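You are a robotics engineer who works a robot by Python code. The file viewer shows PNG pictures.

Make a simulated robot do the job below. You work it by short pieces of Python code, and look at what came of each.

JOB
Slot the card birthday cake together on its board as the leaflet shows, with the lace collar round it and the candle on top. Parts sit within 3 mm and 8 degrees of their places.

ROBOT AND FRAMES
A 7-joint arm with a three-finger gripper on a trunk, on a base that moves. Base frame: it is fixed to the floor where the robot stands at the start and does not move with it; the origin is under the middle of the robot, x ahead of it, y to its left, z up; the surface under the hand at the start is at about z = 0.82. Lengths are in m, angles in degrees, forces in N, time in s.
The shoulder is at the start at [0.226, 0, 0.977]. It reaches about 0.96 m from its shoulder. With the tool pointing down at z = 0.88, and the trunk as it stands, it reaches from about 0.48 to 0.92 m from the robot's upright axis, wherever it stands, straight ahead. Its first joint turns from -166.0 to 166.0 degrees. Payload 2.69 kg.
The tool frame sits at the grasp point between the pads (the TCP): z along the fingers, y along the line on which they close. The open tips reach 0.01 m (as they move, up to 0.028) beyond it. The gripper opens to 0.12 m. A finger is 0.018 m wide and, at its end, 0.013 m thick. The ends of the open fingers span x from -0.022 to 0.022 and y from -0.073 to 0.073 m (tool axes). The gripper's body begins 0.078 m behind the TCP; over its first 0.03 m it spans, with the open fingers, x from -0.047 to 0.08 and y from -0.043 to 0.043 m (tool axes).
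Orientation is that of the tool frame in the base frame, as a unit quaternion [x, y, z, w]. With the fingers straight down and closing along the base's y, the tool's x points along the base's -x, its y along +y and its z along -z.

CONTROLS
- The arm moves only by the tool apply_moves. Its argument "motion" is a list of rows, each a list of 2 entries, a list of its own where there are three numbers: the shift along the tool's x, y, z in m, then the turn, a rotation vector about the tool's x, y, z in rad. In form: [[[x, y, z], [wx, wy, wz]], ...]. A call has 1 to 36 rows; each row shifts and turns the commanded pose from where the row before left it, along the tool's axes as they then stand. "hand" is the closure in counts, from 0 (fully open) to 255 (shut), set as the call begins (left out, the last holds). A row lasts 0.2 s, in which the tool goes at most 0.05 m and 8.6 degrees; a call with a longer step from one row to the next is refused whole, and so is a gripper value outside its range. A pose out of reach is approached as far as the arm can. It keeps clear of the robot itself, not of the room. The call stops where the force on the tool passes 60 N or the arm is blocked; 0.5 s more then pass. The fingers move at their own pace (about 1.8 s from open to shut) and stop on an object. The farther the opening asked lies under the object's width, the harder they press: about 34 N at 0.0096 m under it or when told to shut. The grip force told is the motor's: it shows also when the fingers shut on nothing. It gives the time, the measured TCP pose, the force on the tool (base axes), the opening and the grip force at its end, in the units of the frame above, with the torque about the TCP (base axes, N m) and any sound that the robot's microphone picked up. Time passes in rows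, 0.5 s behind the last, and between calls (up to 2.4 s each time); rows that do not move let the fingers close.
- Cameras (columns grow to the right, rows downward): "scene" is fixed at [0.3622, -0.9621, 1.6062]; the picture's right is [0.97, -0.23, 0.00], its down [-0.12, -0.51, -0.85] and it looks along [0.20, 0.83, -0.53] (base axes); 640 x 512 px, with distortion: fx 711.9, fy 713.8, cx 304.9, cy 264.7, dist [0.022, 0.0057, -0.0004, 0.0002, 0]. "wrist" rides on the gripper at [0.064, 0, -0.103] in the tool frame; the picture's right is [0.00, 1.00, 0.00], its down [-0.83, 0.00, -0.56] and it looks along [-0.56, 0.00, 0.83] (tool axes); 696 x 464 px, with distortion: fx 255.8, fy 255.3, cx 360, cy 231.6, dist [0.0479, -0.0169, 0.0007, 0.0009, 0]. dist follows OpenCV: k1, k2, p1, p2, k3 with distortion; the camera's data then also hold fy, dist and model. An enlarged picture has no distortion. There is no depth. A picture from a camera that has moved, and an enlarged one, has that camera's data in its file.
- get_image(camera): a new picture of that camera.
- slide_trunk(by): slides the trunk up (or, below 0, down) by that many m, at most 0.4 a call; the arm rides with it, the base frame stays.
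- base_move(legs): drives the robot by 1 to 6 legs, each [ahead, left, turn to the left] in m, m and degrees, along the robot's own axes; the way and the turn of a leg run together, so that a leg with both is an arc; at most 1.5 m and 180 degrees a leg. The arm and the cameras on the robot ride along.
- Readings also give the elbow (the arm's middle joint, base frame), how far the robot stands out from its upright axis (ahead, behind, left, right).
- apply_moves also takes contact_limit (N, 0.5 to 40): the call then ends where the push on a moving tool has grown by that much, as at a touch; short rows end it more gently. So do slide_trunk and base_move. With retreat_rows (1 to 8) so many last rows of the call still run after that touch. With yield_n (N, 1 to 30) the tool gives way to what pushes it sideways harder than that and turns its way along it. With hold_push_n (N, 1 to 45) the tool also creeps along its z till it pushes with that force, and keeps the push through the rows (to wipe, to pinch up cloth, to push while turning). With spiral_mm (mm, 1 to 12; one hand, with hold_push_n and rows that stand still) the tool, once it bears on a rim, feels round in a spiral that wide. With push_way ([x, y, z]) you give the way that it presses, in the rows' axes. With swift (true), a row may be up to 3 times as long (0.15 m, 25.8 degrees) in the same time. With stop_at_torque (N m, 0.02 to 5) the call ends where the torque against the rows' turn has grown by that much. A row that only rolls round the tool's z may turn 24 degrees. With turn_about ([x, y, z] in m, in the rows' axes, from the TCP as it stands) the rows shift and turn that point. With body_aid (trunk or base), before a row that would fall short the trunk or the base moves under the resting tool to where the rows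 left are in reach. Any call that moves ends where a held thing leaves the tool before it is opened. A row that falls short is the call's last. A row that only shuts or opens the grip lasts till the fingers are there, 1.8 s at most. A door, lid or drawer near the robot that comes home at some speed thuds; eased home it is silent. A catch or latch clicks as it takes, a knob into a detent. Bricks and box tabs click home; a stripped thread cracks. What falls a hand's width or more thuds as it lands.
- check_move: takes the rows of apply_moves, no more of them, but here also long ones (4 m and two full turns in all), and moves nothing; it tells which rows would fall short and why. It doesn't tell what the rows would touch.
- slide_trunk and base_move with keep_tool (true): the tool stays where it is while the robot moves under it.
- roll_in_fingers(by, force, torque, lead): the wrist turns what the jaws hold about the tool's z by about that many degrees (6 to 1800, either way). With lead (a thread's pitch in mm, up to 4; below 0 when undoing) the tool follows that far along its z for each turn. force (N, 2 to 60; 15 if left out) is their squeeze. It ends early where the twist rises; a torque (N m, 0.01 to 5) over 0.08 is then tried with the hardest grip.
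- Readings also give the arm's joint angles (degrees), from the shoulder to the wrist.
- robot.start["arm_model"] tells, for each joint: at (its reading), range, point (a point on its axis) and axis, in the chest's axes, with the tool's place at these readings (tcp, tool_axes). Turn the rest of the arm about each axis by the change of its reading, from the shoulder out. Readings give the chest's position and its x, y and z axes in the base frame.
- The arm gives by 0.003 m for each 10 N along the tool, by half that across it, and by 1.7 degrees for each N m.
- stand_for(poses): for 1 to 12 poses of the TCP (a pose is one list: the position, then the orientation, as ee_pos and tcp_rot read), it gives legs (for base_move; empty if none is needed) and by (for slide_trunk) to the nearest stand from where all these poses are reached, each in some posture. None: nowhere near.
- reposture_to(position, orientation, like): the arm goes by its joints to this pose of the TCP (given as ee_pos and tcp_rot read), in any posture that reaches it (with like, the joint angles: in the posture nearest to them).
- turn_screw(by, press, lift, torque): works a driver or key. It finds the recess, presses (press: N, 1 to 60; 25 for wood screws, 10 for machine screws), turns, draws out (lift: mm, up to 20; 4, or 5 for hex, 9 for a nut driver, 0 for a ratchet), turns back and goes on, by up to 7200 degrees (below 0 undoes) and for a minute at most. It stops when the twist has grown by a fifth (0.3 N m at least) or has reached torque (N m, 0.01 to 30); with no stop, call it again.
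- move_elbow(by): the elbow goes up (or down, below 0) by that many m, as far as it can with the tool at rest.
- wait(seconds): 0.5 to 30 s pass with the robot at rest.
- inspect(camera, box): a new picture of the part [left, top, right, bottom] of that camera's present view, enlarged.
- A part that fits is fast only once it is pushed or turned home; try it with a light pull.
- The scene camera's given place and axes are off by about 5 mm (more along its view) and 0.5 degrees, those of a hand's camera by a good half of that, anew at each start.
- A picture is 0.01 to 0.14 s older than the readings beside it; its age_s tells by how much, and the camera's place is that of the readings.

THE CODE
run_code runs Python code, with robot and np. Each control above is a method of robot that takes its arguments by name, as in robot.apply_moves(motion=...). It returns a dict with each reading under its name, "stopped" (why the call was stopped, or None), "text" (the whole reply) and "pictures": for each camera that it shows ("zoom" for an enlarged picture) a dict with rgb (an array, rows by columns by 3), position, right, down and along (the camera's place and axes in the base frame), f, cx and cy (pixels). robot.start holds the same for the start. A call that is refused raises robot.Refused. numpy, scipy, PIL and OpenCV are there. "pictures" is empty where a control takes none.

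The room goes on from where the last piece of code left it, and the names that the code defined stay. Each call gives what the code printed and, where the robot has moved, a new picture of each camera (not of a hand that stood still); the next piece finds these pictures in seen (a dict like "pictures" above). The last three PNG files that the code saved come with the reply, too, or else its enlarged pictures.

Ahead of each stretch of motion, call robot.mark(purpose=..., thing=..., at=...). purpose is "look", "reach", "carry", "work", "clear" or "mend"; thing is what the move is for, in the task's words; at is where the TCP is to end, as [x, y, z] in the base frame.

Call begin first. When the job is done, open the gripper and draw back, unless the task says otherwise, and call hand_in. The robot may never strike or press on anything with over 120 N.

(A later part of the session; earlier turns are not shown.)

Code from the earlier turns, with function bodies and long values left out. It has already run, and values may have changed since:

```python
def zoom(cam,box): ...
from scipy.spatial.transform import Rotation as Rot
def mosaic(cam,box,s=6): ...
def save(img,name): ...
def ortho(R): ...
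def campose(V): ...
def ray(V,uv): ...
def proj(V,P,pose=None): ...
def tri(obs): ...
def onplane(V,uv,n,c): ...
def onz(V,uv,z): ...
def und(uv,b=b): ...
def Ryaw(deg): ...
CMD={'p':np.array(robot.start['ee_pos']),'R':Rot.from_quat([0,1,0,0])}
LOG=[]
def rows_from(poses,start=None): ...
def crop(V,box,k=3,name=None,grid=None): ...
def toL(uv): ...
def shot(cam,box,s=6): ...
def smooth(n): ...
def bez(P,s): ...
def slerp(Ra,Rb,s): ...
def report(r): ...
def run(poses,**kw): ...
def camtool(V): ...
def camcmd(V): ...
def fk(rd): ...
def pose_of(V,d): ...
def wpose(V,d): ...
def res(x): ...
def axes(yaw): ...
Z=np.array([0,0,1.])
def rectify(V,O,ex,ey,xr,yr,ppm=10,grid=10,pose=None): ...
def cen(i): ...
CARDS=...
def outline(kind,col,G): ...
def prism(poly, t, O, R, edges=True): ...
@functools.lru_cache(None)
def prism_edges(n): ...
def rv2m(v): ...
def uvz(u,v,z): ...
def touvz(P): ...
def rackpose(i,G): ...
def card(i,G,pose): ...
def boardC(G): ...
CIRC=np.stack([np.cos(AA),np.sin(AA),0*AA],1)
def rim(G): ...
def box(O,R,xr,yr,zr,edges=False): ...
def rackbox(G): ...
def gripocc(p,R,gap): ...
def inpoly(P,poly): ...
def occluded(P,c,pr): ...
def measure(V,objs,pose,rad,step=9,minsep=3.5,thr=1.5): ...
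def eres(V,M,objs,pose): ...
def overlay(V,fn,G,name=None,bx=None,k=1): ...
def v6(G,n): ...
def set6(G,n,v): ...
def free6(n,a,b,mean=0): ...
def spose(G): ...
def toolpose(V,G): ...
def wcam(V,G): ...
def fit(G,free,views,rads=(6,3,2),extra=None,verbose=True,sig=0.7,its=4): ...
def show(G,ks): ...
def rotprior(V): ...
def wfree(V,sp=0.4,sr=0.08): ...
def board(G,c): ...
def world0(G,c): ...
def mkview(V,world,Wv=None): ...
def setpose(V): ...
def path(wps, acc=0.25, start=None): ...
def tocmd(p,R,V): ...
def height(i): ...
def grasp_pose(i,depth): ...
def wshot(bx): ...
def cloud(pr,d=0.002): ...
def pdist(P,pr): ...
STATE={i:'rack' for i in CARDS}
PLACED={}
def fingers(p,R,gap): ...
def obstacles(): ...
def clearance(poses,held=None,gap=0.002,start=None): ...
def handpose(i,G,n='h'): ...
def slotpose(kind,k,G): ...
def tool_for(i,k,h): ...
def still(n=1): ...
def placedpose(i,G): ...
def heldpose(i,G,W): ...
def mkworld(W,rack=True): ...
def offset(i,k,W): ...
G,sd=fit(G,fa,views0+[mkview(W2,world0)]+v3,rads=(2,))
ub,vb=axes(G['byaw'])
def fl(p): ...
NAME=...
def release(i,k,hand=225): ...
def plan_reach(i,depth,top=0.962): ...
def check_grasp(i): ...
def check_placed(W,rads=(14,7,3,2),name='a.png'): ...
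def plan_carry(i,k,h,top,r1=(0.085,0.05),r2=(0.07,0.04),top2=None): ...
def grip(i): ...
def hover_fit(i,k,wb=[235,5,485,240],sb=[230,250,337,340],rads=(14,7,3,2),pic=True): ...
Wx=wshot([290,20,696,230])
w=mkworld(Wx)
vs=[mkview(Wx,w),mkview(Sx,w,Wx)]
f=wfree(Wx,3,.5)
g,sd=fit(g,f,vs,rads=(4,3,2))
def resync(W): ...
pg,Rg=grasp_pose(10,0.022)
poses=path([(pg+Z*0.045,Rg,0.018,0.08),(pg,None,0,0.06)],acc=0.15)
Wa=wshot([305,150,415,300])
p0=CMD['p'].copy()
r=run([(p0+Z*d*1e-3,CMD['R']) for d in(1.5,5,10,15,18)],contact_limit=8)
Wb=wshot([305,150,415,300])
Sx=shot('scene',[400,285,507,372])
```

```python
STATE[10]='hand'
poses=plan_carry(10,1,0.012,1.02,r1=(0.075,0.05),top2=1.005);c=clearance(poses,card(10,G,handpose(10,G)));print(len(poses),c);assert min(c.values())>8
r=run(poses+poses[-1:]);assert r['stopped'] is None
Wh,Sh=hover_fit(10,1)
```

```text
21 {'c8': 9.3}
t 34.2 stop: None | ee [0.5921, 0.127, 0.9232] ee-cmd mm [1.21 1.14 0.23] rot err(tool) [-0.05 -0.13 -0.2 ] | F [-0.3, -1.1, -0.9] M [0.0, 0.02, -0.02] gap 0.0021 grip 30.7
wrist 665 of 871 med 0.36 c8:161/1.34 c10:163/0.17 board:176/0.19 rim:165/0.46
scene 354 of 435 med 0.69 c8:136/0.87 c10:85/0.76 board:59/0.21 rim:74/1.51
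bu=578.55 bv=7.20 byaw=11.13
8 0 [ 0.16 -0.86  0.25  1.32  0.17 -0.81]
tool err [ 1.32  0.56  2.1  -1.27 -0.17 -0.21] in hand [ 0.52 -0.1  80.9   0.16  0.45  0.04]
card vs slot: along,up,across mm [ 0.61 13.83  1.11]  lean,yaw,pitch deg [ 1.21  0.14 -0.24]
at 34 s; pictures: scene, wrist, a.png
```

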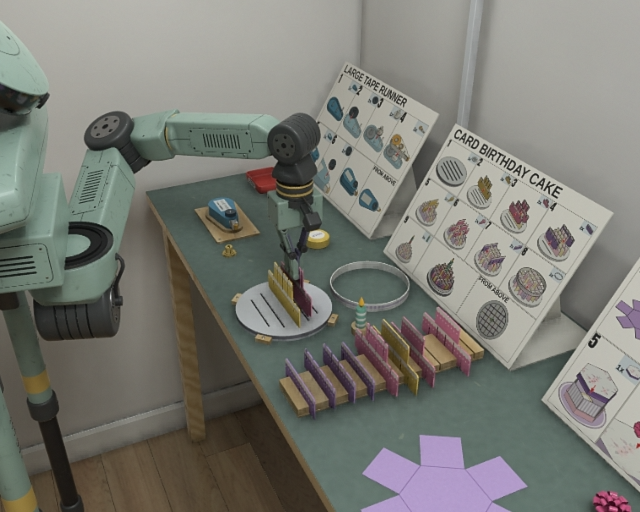

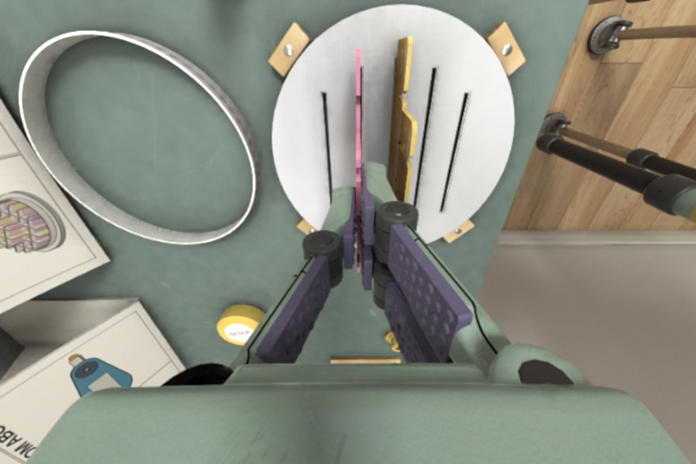

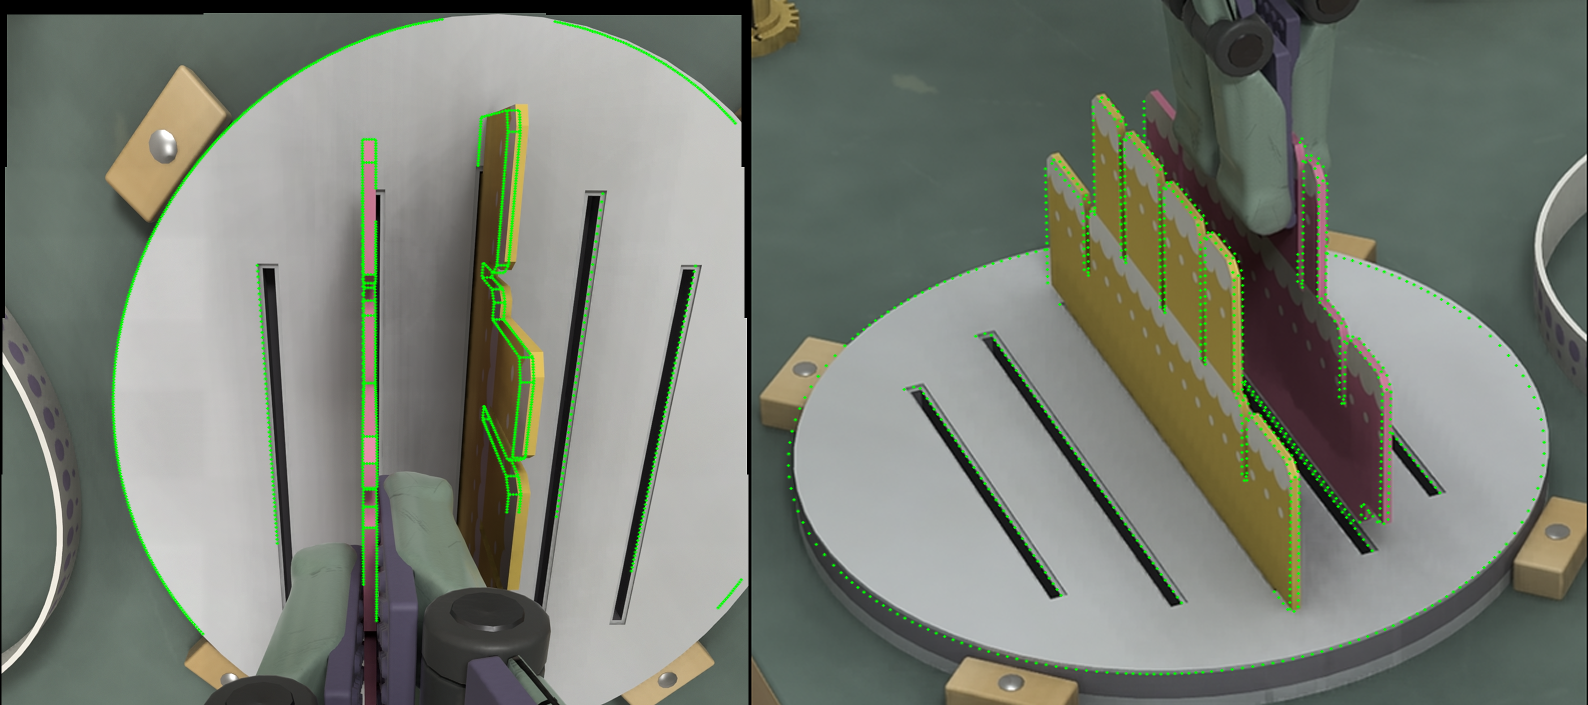

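```python
def board(G,c):
    u,v=axes(G['byaw']);C=boardC(G);X=[];E=[];cu,cv,cz=touvz(c)-np.array([580.2,7.7,830.4])
    for k,col in zip(range(-2,3),'vpypv'):
        L=G['w'+col]-G['dt']+G['gl2'];n=len(X)
        X+=[C+1e-3*(u*(k*G['p']+a*G['gw2'])+v*b*L-Z*G['gd']) for a,b in[(-1,-1),(1,-1),(1,1),(-1,1)]]
        vis=[-60-cv<cz*.9,cu-k*24<cz*.9,cv-60<cz*.9,k*24-cu<cz*.9]
        E+=[(n+j,n+(j+1)%4) for j in range(4) if vis[j]]
    return dict(X=np.array(X),E=np.array(E))
def mkworld(W,rack=True):
    st=dict(STATE)
    def world(G,c):
        o={}
        for i,s in st.items():
            if s=='rack' and not rack: continue
            o['c%d'%i]=card(i,G,rackpose(i,G) if s=='rack' else heldpose(i,G,W) if s=='hand' else placedpose(i,G))
        o['board']=board(G,c);o['rim']=rim(G);o['slab']=prism(CIRC[::6,:2]*0.085,0.01,boardC(G)-Z*0.0062,np.eye(3),False)
        if rack: o['rack']=rackbox(G)
        return o
    return world
def hover_fit(i,k,wb=[235,5,485,240],sb=[230,250,337,340],rads=(16,8,4),WS=None):
    W,S=WS or (wshot(wb),shot('scene',sb));set6(G,W['id'],np.r_[0,0,0,rotprior(W)]);w=mkworld(W,False)
    g,sd=fit(G,wfree(W,1,.01),[mkview(W,w)],rads=rads,verbose=False);G.update(g);vs=[mkview(W,w),mkview(S,w,W)]
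    f=wfree(W,2,.3);f.update(bu=(None,.15),bv=(None,.15),byaw=(None,.15))
    if i: f.update(free6('h%d_'%i,.5,.3,None))
    for j in PLACED: f.update(free6('p%d_'%j,.15,.15,None));f['p%d_3'%j]=(None,1)
    g,sd=fit(G,f,vs,rads=(4,3,2));G.update(g);show(G,['bu','bv','byaw'])
    for j in PLACED: print(j,PLACED[j],v6(G,'p%d_'%j).round(2))
    if i: offset(i,k,W)
    else: print('tool err',v6(G,W['id']).round(2))
    a=overlay(*vs[0],G,None,None,0.5);b=overlay(*vs[1],G,None,None,a.shape[0]/S['rgb'].shape[0]);h=min(len(a),len(b));save(np.hstack([a[:h],b[:h]]),'a.png')
    return W,S
G.update(bu=580.06,bv=7.72,byaw=11.09);set6(G,'p8_',[0.05,0,-0.3,0,0,0]);set6(G,'h10_',[0.07,-0.1,80.6,0.1,0.04,0])
Wh,Sh=hover_fit(10,1,WS=(Wh,Sh))
```

```text
wrist 1058 of 1068 med 0.15 c8:254/0.16 c10:183/0.15 board:420/0.11 rim:201/0.31
scene 469 of 528 med 0.09 c8:131/0.10 c10:102/0.20 board:162/0.05 rim:74/0.08
bu=580.05 bv=7.81 byaw=11.14
8 0 [-0.09  0.03 -0.29 -0.04 -0.    0.07]
tool err [ 0.84  1.02  0.3  -0.05 -0.16 -0.2 ] in hand [ 0.15 -0.07 79.7   0.15 -0.05  0.01]
card vs slot: along,up,across mm [ 0.86 13.21  0.93]  lean,yaw,pitch deg [-0.    0.13  0.25]
at 34 s; pictures: a.png
```

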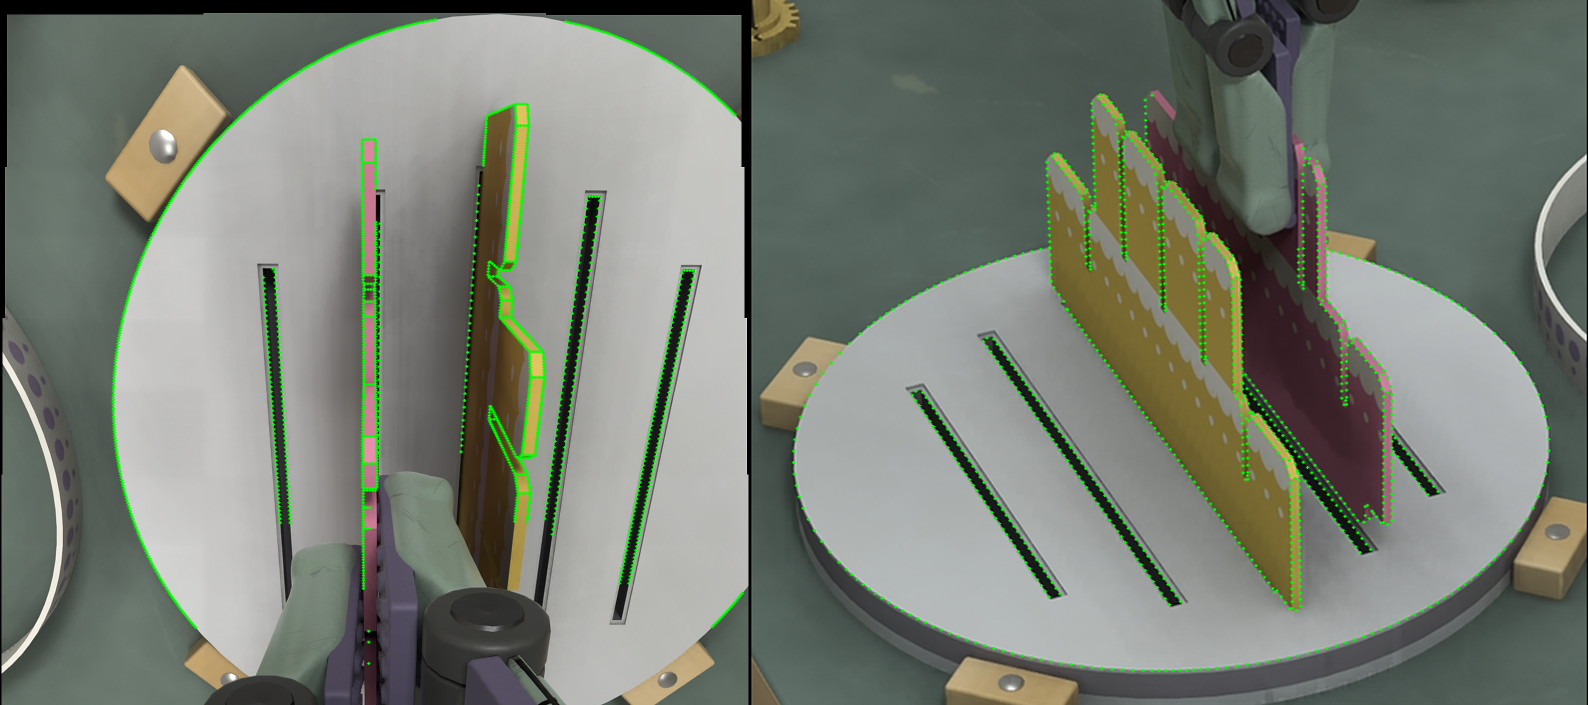

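```python
def insert(i,k,W,gain=0.8,end=-0.002,limit=6,step=0.0025,nfix=1):
    O,R=slotpose(CARDS[i][0],k,G);o,rr=heldpose(i,G,W);e=o-O;h=e[2];e[2]=0;p0=CMD['p'].copy();D=h-end;n=int(np.ceil(D/step))
    poses=[(p0-gain*e*min(1,j/nfix)-Z*D*j/n,CMD['R']) for j in range(1,n+1)]
    r=run(poses,contact_limit=limit);return r
r=insert(10,1,Wh,step=0.002,nfix=2)
Wh,Sh=hover_fit(10,1,rads=(24,12,6,4))
```

```text
t 36.0 stop: stopped in row 7: the force on the tool changed by as much as was asked; the commanded pose now lies on the row's line, as far along as the tool got | ee [0.5908, 0.1261, 0.9154] ee-cmd mm [0. 0. 0.] rot err(tool) [-0.05 -0.13 -0.2 ] | F [-0.7, -0.1, -0.7] M [0.04, 0.0, -0.01] gap 0.0021 grip 30.5
wrist 999 of 1072 med 0.15 c8:257/0.17 c10:151/0.13 board:380/0.10 rim:211/0.27
scene 436 of 493 med 0.08 c8:133/0.11 c10:84/0.11 board:145/0.04 rim:74/0.10
bu=579.81 bv=7.31 byaw=11.18
8 0 [-0.13  0.04 -0.28 -0.04 -0.01  0.09]
tool err [-0.13 -1.32 -0.33 -0.09 -0.2  -0.17] in hand [ 0.15 -0.03 79.75  0.11 -0.04  0.01]
card vs slot: along,up,across mm [-0.46  4.95 -0.37]  lean,yaw,pitch deg [0.07 0.07 0.28]
at 36 s; pictures: scene, wrist, a.png
```

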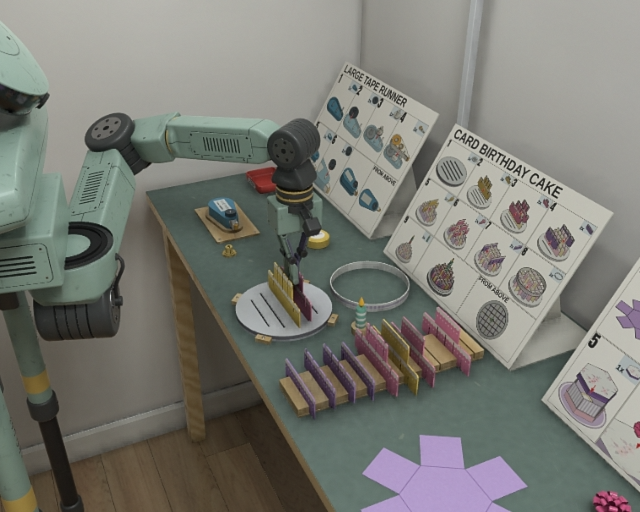

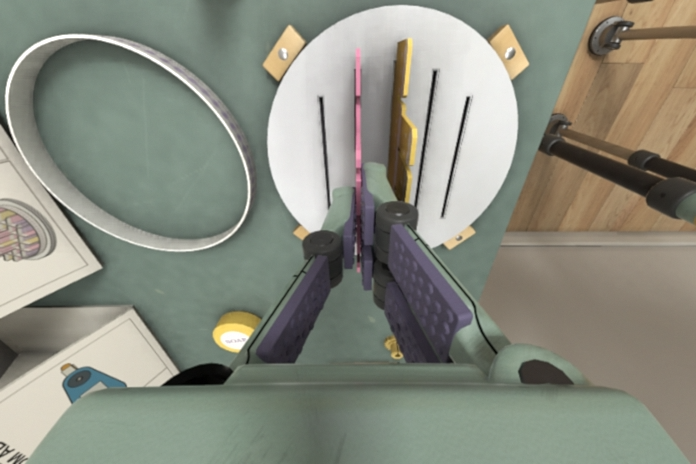

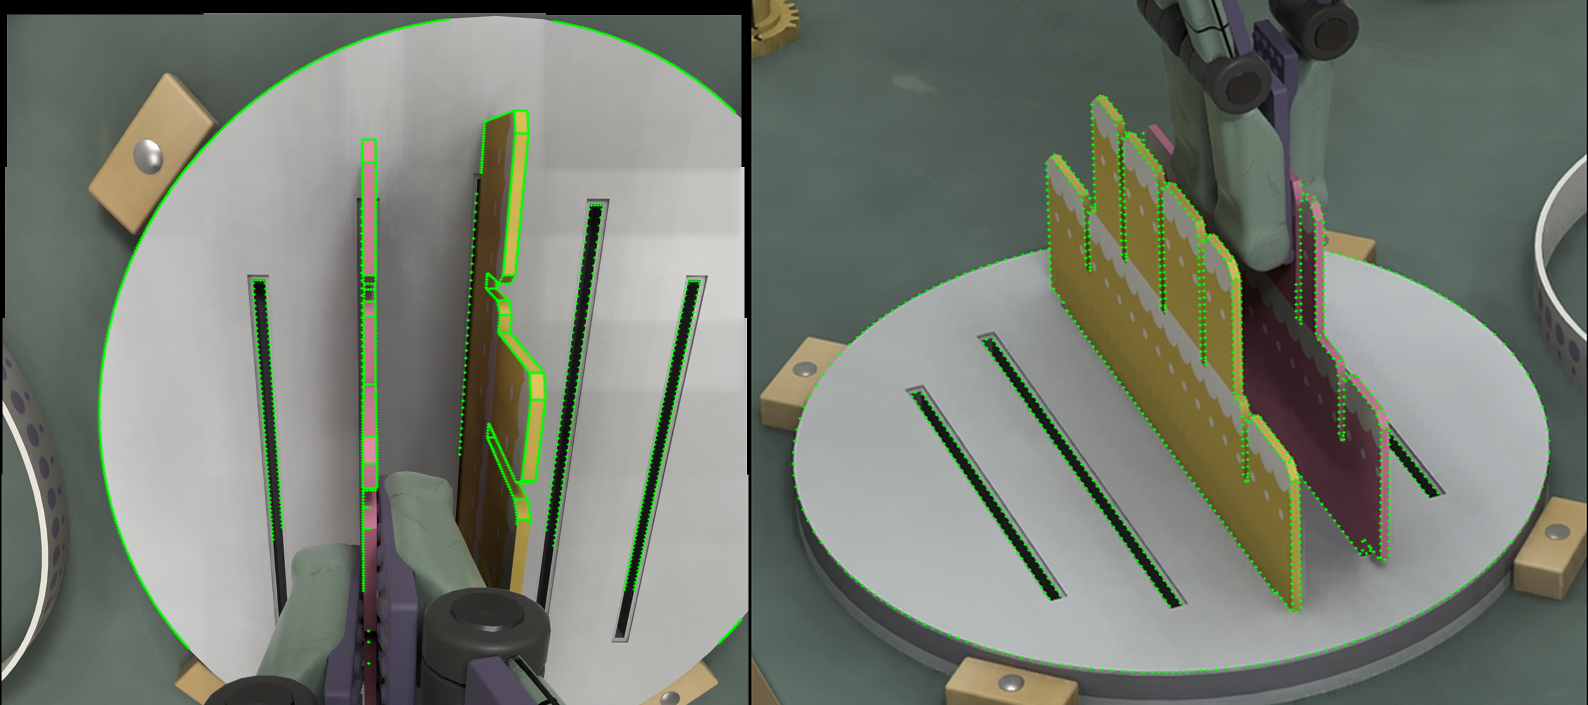

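```python
def run(poses,**kw):
    r=robot.apply_moves(motion=rows_from(poses),**kw)
    if r['stopped'] is None: CMD['p'],CMD['R']=np.array(poses[-1][0]),poses[-1][1]
    elif "row's line" in r['stopped']:
        n=int(r['stopped'].split('row ')[1].split(':')[0]);CMD['p']=np.r_[poses[n-1][0][:2],r['ee_pos'][2]];CMD['R']=poses[n-1][1]
    else: CMD['p']=np.array(r['ee_pos'])
    report(r); return r
def setcmd(W,p):
    q,_=toolpose(W,G);CMD['p']=np.array(p);W['cmd']=(CMD['p'].copy(),W['cmd'][1]);d=v6(G,W['id']);d[:3]=(q-CMD['p'])*1e3;set6(G,W['id'],d)
def syncz(W): setcmd(W,np.r_[CMD['p'][:2],toolpose(W,G)[0][2]])
pl=LOG[-2][0]-0.8*(0.00086*vb+0.00093*ub)
setcmd(Wh,np.r_[pl[:2],toolpose(Wh,G)[0][2]]);print(v6(G,Wh['id']))
r=insert(10,1,Wh,gain=0.7,step=0.002,nfix=1,limit=8)
Wh,Sh=hover_fit(10,1,rads=(24,12,6,4))
```

```text
[ 0.3743 -0.259   0.     -0.0854 -0.1951 -0.1719]
t 37.0 stop: None | ee [0.5898, 0.1244, 0.9115] ee-cmd mm [-0.68 -1.01  3.39] rot err(tool) [-0.15  0.1  -0.2 ] | F [0.7, 1.5, 2.8] M [-0.01, -0.05, 0.0] gap 0.0021 grip 30.0
wrist 985 of 1054 med 0.15 c8:266/0.18 c10:152/0.13 board:368/0.10 rim:199/0.29
scene 427 of 494 med 0.09 c8:132/0.11 c10:75/0.13 board:147/0.04 rim:73/0.09
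bu=579.82 bv=7.25 byaw=11.18
8 0 [-0.13  0.01 -0.29 -0.03 -0.01  0.1 ]
tool err [ 0.21 -0.36  2.02 -0.08 -0.   -0.18] in hand [ 0.13 -0.03 79.62  0.1  -0.08  0.02]
card vs slot: along,up,across mm [-0.39  0.15 -0.3 ]  lean,yaw,pitch deg [0.08 0.06 0.13]
at 37 s; pictures: scene, wrist, a.png
```

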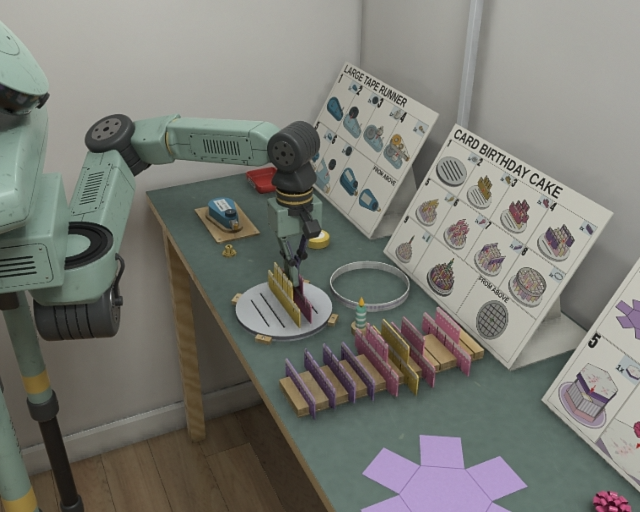

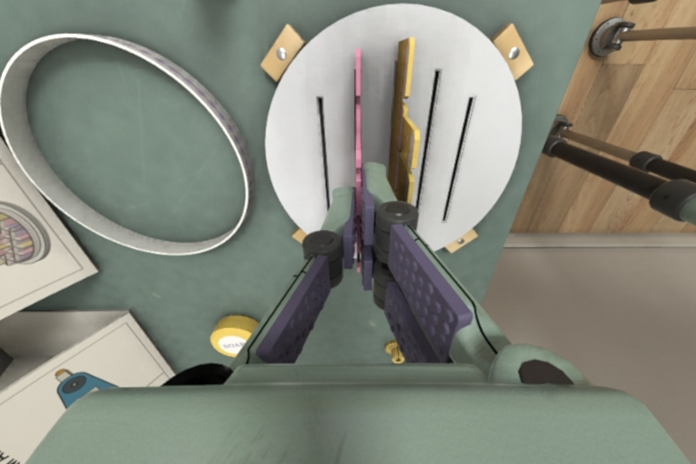

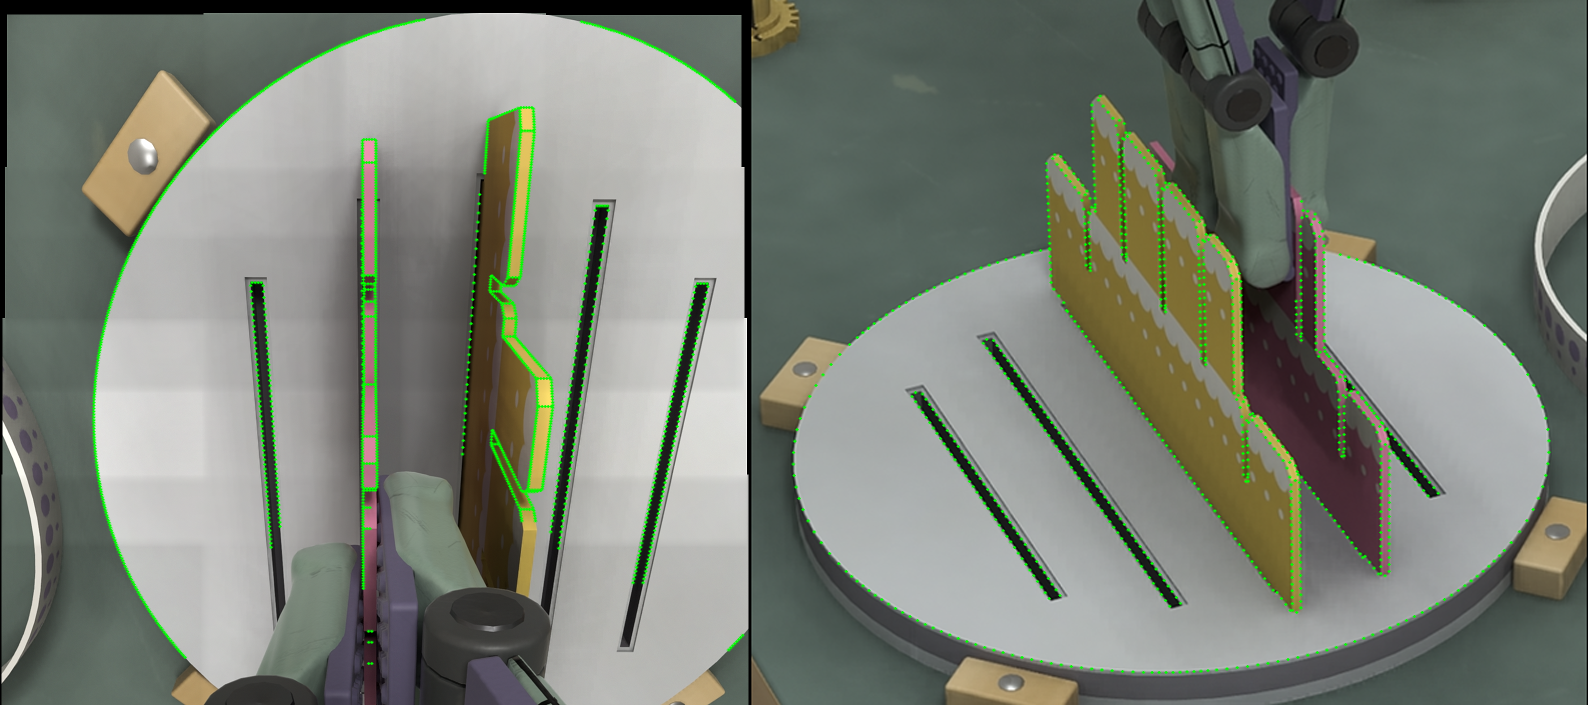

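```python
r=release(10,1,228);assert r['finger_gap']>0.010
def plan_reach(i,depth,top=0.966,r1=(0.024,0.05),r2=(0.05,0.024)):
    pg,Rg=grasp_pose(i,depth);p0=CMD['p']
    return path([(np.r_[p0[:2],top],None,r1,0.06),(np.r_[pg[:2],top],Rg,r2,0.19),(pg,None,0,0.06)],acc=0.2)
poses=plan_reach(5,0.021);c=clearance(poses,None,0.0126);print(len(poses),c)
assert min(c.values())>2.5
robot.mark(purpose='reach',thing=NAME[5],at=fl(poses[-1][0]));r=run(poses);assert r['stopped'] is None
def check_placed(W,rads=(7,3,2),name='a.png'):
    S=shot('scene',[230,250,337,340]);v=mkview(S,mkworld(W,False),W);f={}
    for j in PLACED: f.update(free6('p%d_'%j,.1,.1,None));f['p%d_3'%j]=(None,2);f['p%d_1'%j]=(None,.1 if CARDS[j][0]=='A' else 3)
    g,sd=fit(G,f,[v],rads=rads);G.update(g)
    for j in PLACED: print(j,PLACED[j],v6(G,'p%d_'%j).round(2))
    save(crop(S,(0,0,642,540),1.2),name);return S
set6(G,'p10_',[-0.35,0,-0.3,0,0.06,0])
Wg=check_grasp(5);Sp=check_placed(Wg)
```

```text
t 37.6 stop: None | ee [0.5912, 0.1258, 0.9085] ee-cmd mm [0.72 0.39 0.39] rot err(tool) [ 0.01  0.12 -0.2 ] | F [-0.5, 0.1, -0.3] M [0.04, 0.02, 0.01] gap 0.0129 grip 0.0
18 {'c5': 5.3, 'c6': 13.7, 'c8': 3.7, 'c10': 5.0}
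t 41.7 stop: None | ee [0.6783, -0.0918, 0.913] ee-cmd mm [ 1.3  -0.2   0.56] rot err(tool) [-0.09  0.07 -0.07] | F [0.3, -0.8, -0.4] M [-0.03, 0.04, -0.01] gap 0.0129 grip 0.0
wrist 842 of 853 med 0.13 c3:76/0.16 c4:131/0.13 c5:228/0.12 c6:301/0.13 c7:106/0.14
err [ 0.62 -0.24  0.33 -0.15 -0.   -0.04] card top in tool [-0.36  0.54  7.33] foot [-0.35  0.34 82.41]
scene 489 of 582 med 0.07 c8:131/0.08 c10:137/0.07 board:147/0.06 rim:74/0.08
8 0 [-0.13  0.01 -0.28 -0.01 -0.01  0.05]
10 1 [-0.37 -0.02 -0.28 -0.01  0.05 -0.01]
at 42 s; pictures: scene, wrist, a.png
```

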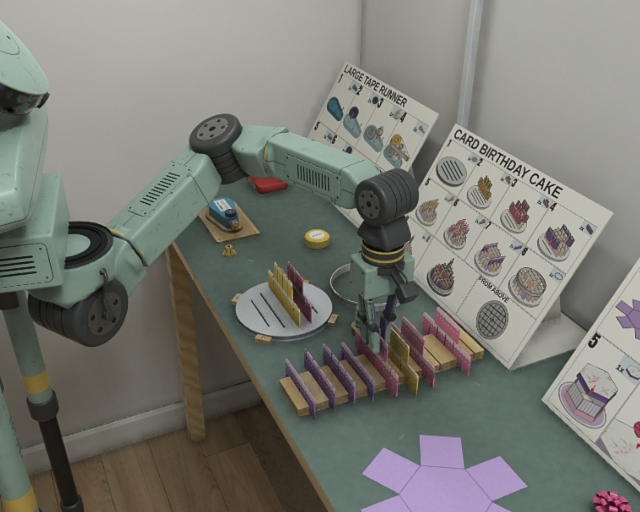

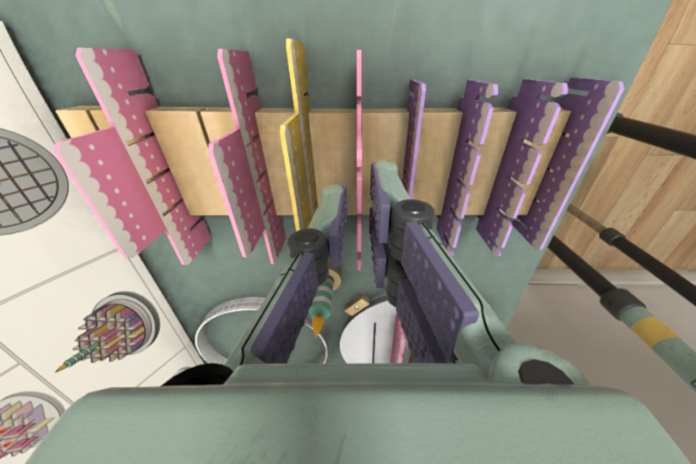

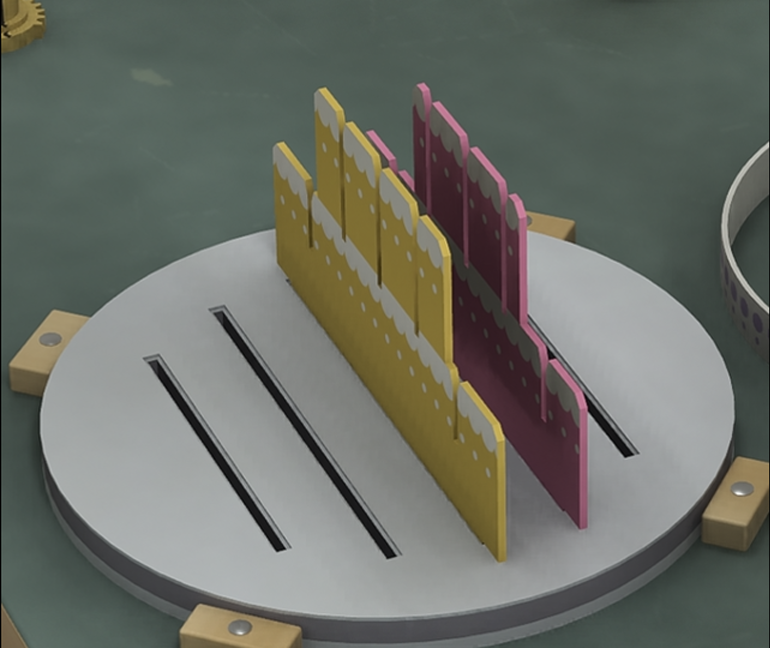

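```python
def pick(i,k):
    grip(i);robot.mark(purpose='carry',thing=NAME[i],at=fl(tool_for(i,k,0)[0]));p0=CMD['p'].copy()
    r=run([(p0+Z*d*1e-3,CMD['R']) for d in(1.5,5,10,15,18)],contact_limit=8)
    assert r['stopped'] is None and r['finger_gap']>0.0012
    STATE[i]='hand'
pick(5,-1)
poses=plan_carry(5,-1,0.012,1.012,r1=(0.07,0.05),r2=(0.06,0.04),top2=1.012);c=clearance(poses,card(5,G,handpose(5,G)));print(len(poses),c);assert min(c.values())>7
r=run(poses+poses[-1:]);assert r['stopped'] is None
Wh,Sh=hover_fit(5,-1)
```

```text
t 42.2 stop: None | ee [0.6783, -0.0918, 0.9129] ee-cmd mm [ 1.3  -0.2   0.46] rot err(tool) [-0.09  0.07 -0.07] | F [0.0, 0.0, 0.2] M [0.03, 0.0, 0.01] gap 0.0021 grip 13.6
t 43.6 stop: None | ee [0.6776, -0.0914, 0.9316] ee-cmd mm [0.6  0.2  1.16] rot err(tool) [-0.25  0.06 -0.07] | F [0.6, -1.0, 1.1] M [-0.04, 0.04, -0.03] gap 0.0021 grip 30.1
19 {'c8': 8.6, 'c10': 19.1}
t 47.9 stop: None | ee [0.5447, 0.1165, 0.9266] ee-cmd mm [0.97 0.77 1.82] rot err(tool) [-0.15  0.06 -0.11] | F [0.3, -0.2, 0.1] M [-0.01, 0.02, 0.0] gap 0.0021 grip 30.3
wrist 1292 of 1367 med 0.14 c5:149/0.14 c8:320/0.09 c10:432/0.16 board:172/0.11 rim:219/0.28
scene 483 of 610 med 0.08 c5:80/0.11 c8:94/0.11 c10:136/0.08 board:104/0.05 rim:69/0.08
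bu=579.81 bv=7.28 byaw=11.15
8 0 [-0.12  0.04 -0.36  0.04  0.04  0.06]
10 1 [-0.38 -0.03 -0.33  0.02  0.12  0.05]
tool err [ 0.1   0.84  0.75 -0.09 -0.05 -0.11] in hand [-0.32 -0.09 82.23  0.15  0.01  0.02]
card vs slot: along,up,across mm [ 0.8  12.93  0.14]  lean,yaw,pitch deg [0.04 0.12 0.04]
at 48 s; pictures: scene, wrist, a.png
```

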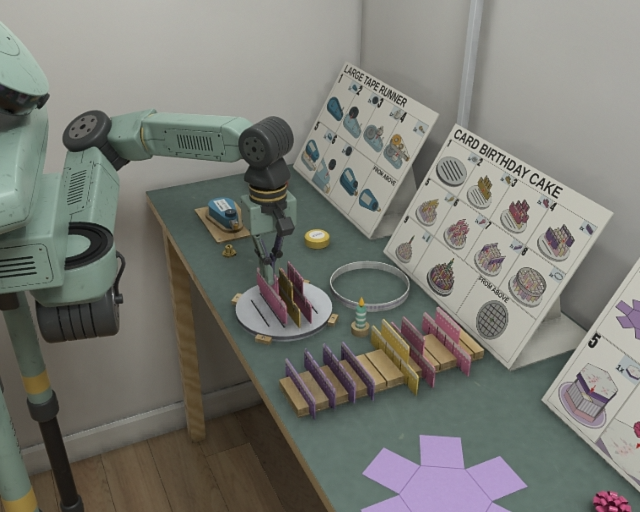

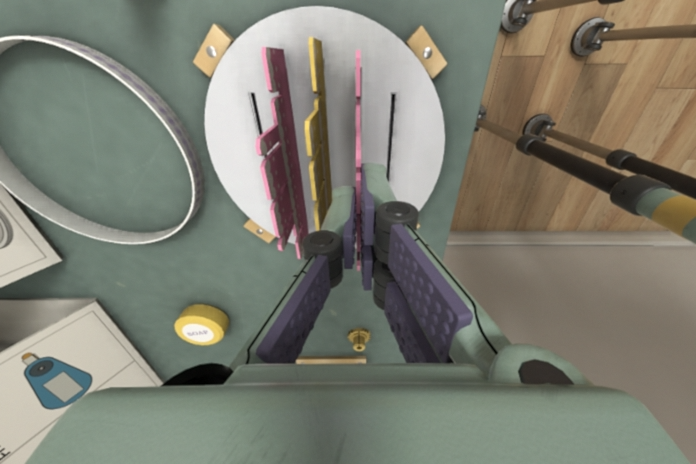

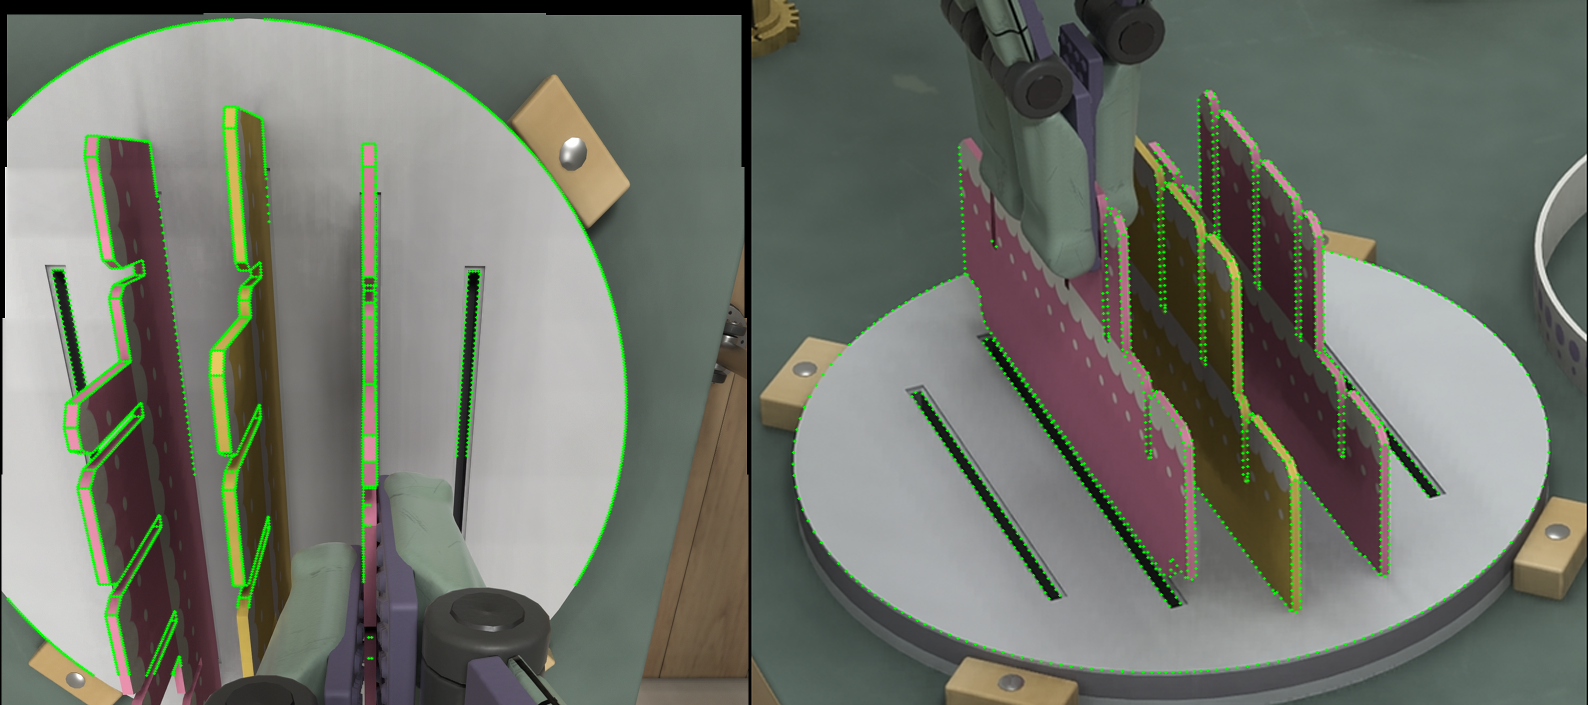

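```python
r=insert(5,-1,Wh,gain=0.8,step=0.002,nfix=2,limit=8)
Wh,Sh=hover_fit(5,-1,rads=(24,12,6,4))
```

```text
t 49.7 stop: None | ee [0.5444, 0.1154, 0.9143] ee-cmd mm [0.66 0.33 4.45] rot err(tool) [ 0.01  0.08 -0.11] | F [0.1, 1.3, 7.0] M [0.03, 0.03, 0.01] gap 0.0021 grip 30.2
wrist 1293 of 1351 med 0.14 c5:160/0.14 c8:321/0.10 c10:428/0.17 board:185/0.08 rim:199/0.31
scene 477 of 547 med 0.1 c5:76/0.08 c8:96/0.10 c10:134/0.10 board:102/0.10 rim:69/0.10
bu=579.80 bv=7.26 byaw=11.15
8 0 [-0.12  0.04 -0.36  0.05  0.05  0.07]
10 1 [-0.37 -0.03 -0.33  0.03  0.14  0.07]
tool err [ 0.37  0.21  2.74 -0.02 -0.07 -0.13] in hand [-0.34 -0.07 82.13  0.11 -0.02  0.04]
card vs slot: along,up,across mm [-0.45  0.1   0.26]  lean,yaw,pitch deg [0.01 0.12 0.09]
at 50 s; pictures: scene, wrist, a.png
```

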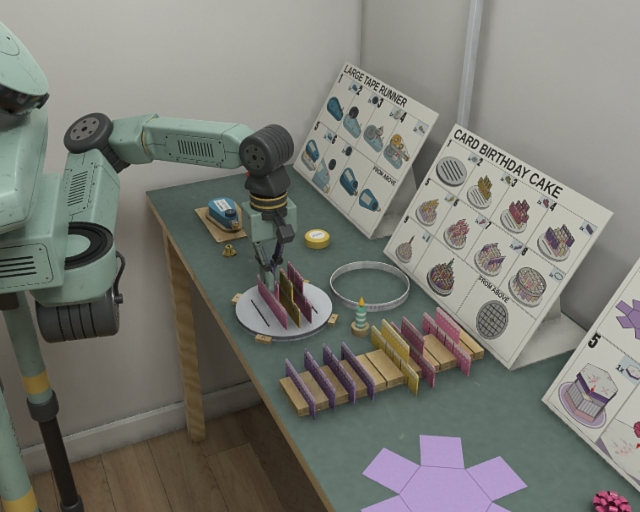

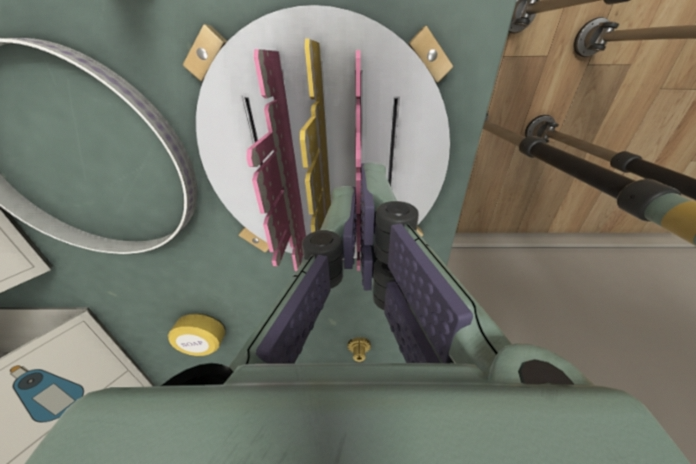

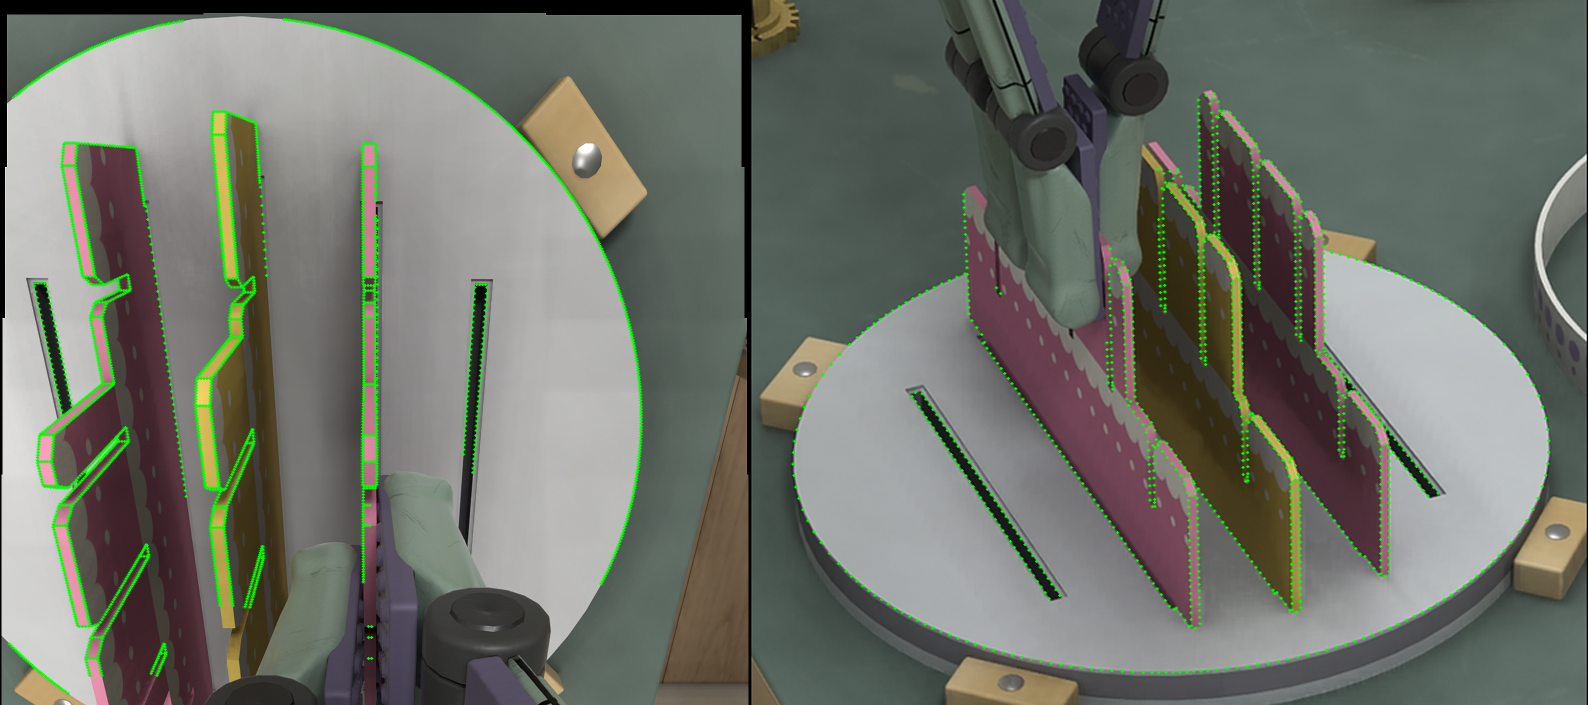

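```python
def release(i,k,hand=228,W=None,lift=0.0):
    robot.mark(purpose='clear',thing=NAME[i],at=fl(CMD['p']+Z*lift))
    O,R=slotpose(CARDS[i][0],k,G);o,rr=heldpose(i,G,W);d=np.r_[(o-O)@R*1e3,np.degrees(Rot.from_matrix(R.T@rr).as_rotvec())]
    r=run([(CMD['p']+Z*lift,CMD['R'])]*(2 if lift else 1),hand=hand)
    if r['finger_gap']<0.006: r=run(still(1))
    STATE[i]='placed';PLACED[i]=k;set6(G,'p%d_'%i,d);return r
r=release(5,-1,228,Wh);assert r['finger_gap']>0.010
poses=plan_reach(3,0.009,top=0.96,r2=(0.07,0.05));c=clearance(poses,None,0.0129);print(len(poses),c)
assert min(c.values())>2.5
robot.mark(purpose='reach',thing=NAME[3],at=fl(poses[-1][0]));r=run(poses);assert r['stopped'] is None
Wg=check_grasp(3);Sp=check_placed(Wg)
```

```text
t 50.7 stop: None | ee [0.5444, 0.1154, 0.9143] ee-cmd mm [0.66 0.33 4.45] rot err(tool) [ 0.01  0.08 -0.11] | F [-0.3, 0.3, 0.0] M [-0.01, -0.03, 0.01] gap 0.0129 grip 0.1
17 {'c2': 13.5, 'c3': 5.4, 'c4': 13.5, 'c5': 5.0, 'c8': 3.3}
t 54.4 stop: None | ee [0.6115, -0.1036, 0.8903] ee-cmd mm [1.21 1.23 0.86] rot err(tool) [-0.16 -0.02 -0.07] | F [0.3, 0.1, -0.2] M [0.01, 0.0, 0.02] gap 0.0129 grip 0.1
wrist 570 of 585 med 0.12 c1:12/0.33 c2:206/0.14 c3:187/0.08 c4:165/0.14
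err [ 0.48  0.61  0.35 -0.13 -0.06 -0.05] card top in tool [ 0.53  0.55 19.35] foot [ 0.57  0.46 59.43]
scene 471 of 621 med 0.09 c5:110/0.09 c8:121/0.08 c10:105/0.09 board:90/0.10 rim:45/0.13
8 0 [-0.13  0.04 -0.32  0.03  0.04  0.05]
10 1 [-0.39 -0.02 -0.28 -0.01  0.09  0.04]
5 -1 [-0.48  0.05  0.25 -0.04  0.13  0.07]
at 54 s; pictures: scene, wrist, a.png
```

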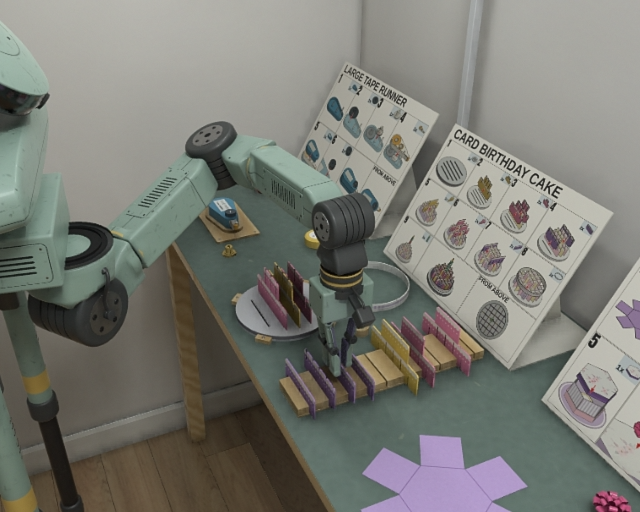

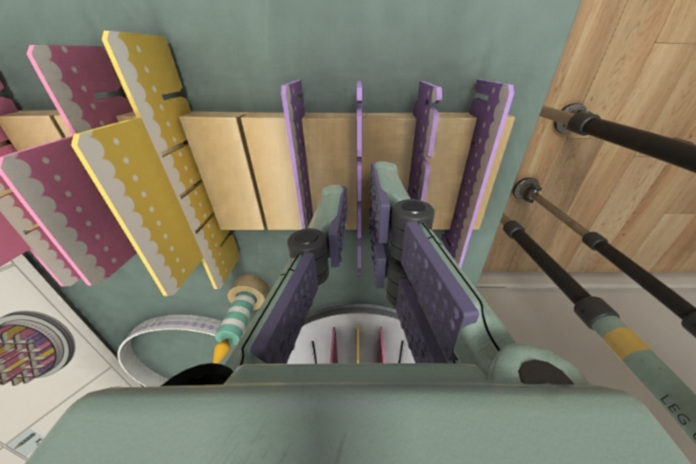

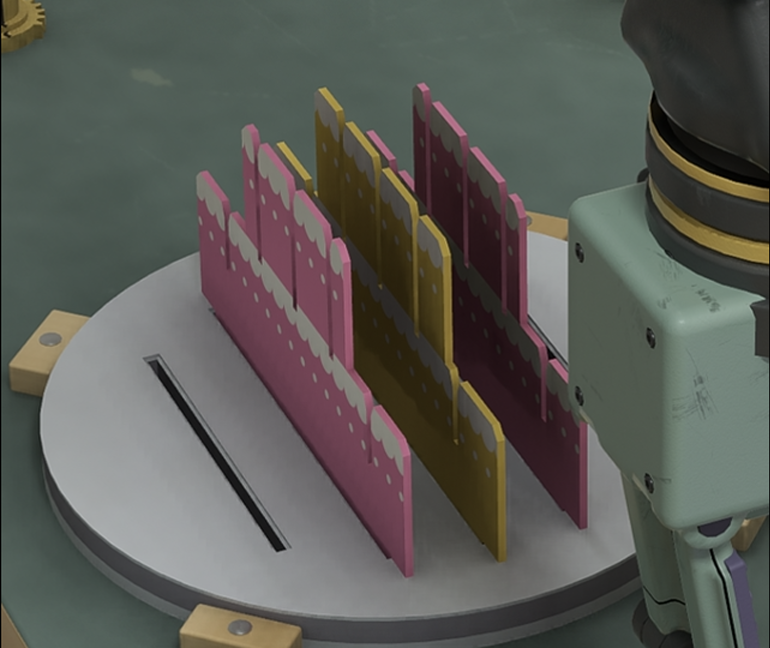

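```python
setcmd(Wg,CMD['p']+np.array([0.35,0.35,0.3])*1e-3)
STATE[3]='hand';keep=CMD['p'].copy();CMD['p']=keep+Z*0.018
poses=plan_carry(3,2,0.012,0.975,r1=(0.06,0.05),r2=(0.06,0.035),top2=0.975);c=clearance(poses,card(3,G,handpose(3,G)));print(len(poses),c);CMD['p']=keep;STATE[3]='rack'
assert min(c.values())>7
pick(3,2)
r=run(poses+poses[-1:]);assert r['stopped'] is None
Wh,Sh=hover_fit(3,2,wb=[290,5,580,250])
```

```text
18 {'c10': 6.9}
Traceback (most recent call last):
  File "code43", line 5, in <module>
    assert min(c.values())>7
           ^^^^^^^^^^^^^^^^^
AssertionError
at 54 s; pictures: none, as the robot has not moved
```

```python
pick(3,2)
r=run(poses+poses[-1:]);assert r['stopped'] is None
Wh,Sh=hover_fit(3,2,wb=[290,5,580,250])
```

```text
t 55.4 stop: None | ee [0.6115, -0.1035, 0.8904] ee-cmd mm [0.86 0.98 0.66] rot err(tool) [-0.16 -0.02 -0.07] | F [0.1, 0.1, 0.4] M [0.04, 0.0, -0.03] gap 0.0021 grip 30.4
t 56.8 stop: None | ee [0.6095, -0.104, 0.9071] ee-cmd mm [-1.14  0.48 -0.64] rot err(tool) [-0.16 -0.02 -0.07] | F [0.2, 0.1, 0.5] M [0.0, -0.02, 0.01] gap 0.0021 grip 30.9
t 60.8 stop: None | ee [0.6127, 0.1314, 0.9026] ee-cmd mm [-1.43  0.89  0.8 ] rot err(tool) [-0.06  0.05 -0.13] | F [0.1, 0.6, 0.3] M [0.01, 0.01, -0.03] gap 0.0021 grip 30.0
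wrist 1718 of 1852 med 0.18 c3:89/0.29 c5:555/0.22 c8:390/0.13 c10:258/0.15 board:134/0.10 rim:292/0.27
scene 551 of 724 med 0.11 c3:51/0.25 c5:110/0.07 c8:117/0.09 c10:119/0.10 board:91/0.10 rim:63/0.14
bu=579.80 bv=7.26 byaw=11.15
8 0 [-0.11  0.06 -0.29 -0.02  0.01  0.05]
10 1 [-0.39  0.01 -0.27 -0.03  0.08  0.03]
5 -1 [-0.52  0.03  0.19 -0.02  0.13  0.02]
tool err [-0.44  0.79 -0.05 -0.03 -0.02 -0.15] in hand [ 0.59  0.09 59.36  0.01  0.01 -0.02]
card vs slot: along,up,across mm [ 0.86 12.02 -0.5 ]  lean,yaw,pitch deg [0.12 0.17 0.07]
at 61 s; pictures: scene, wrist, a.png
```

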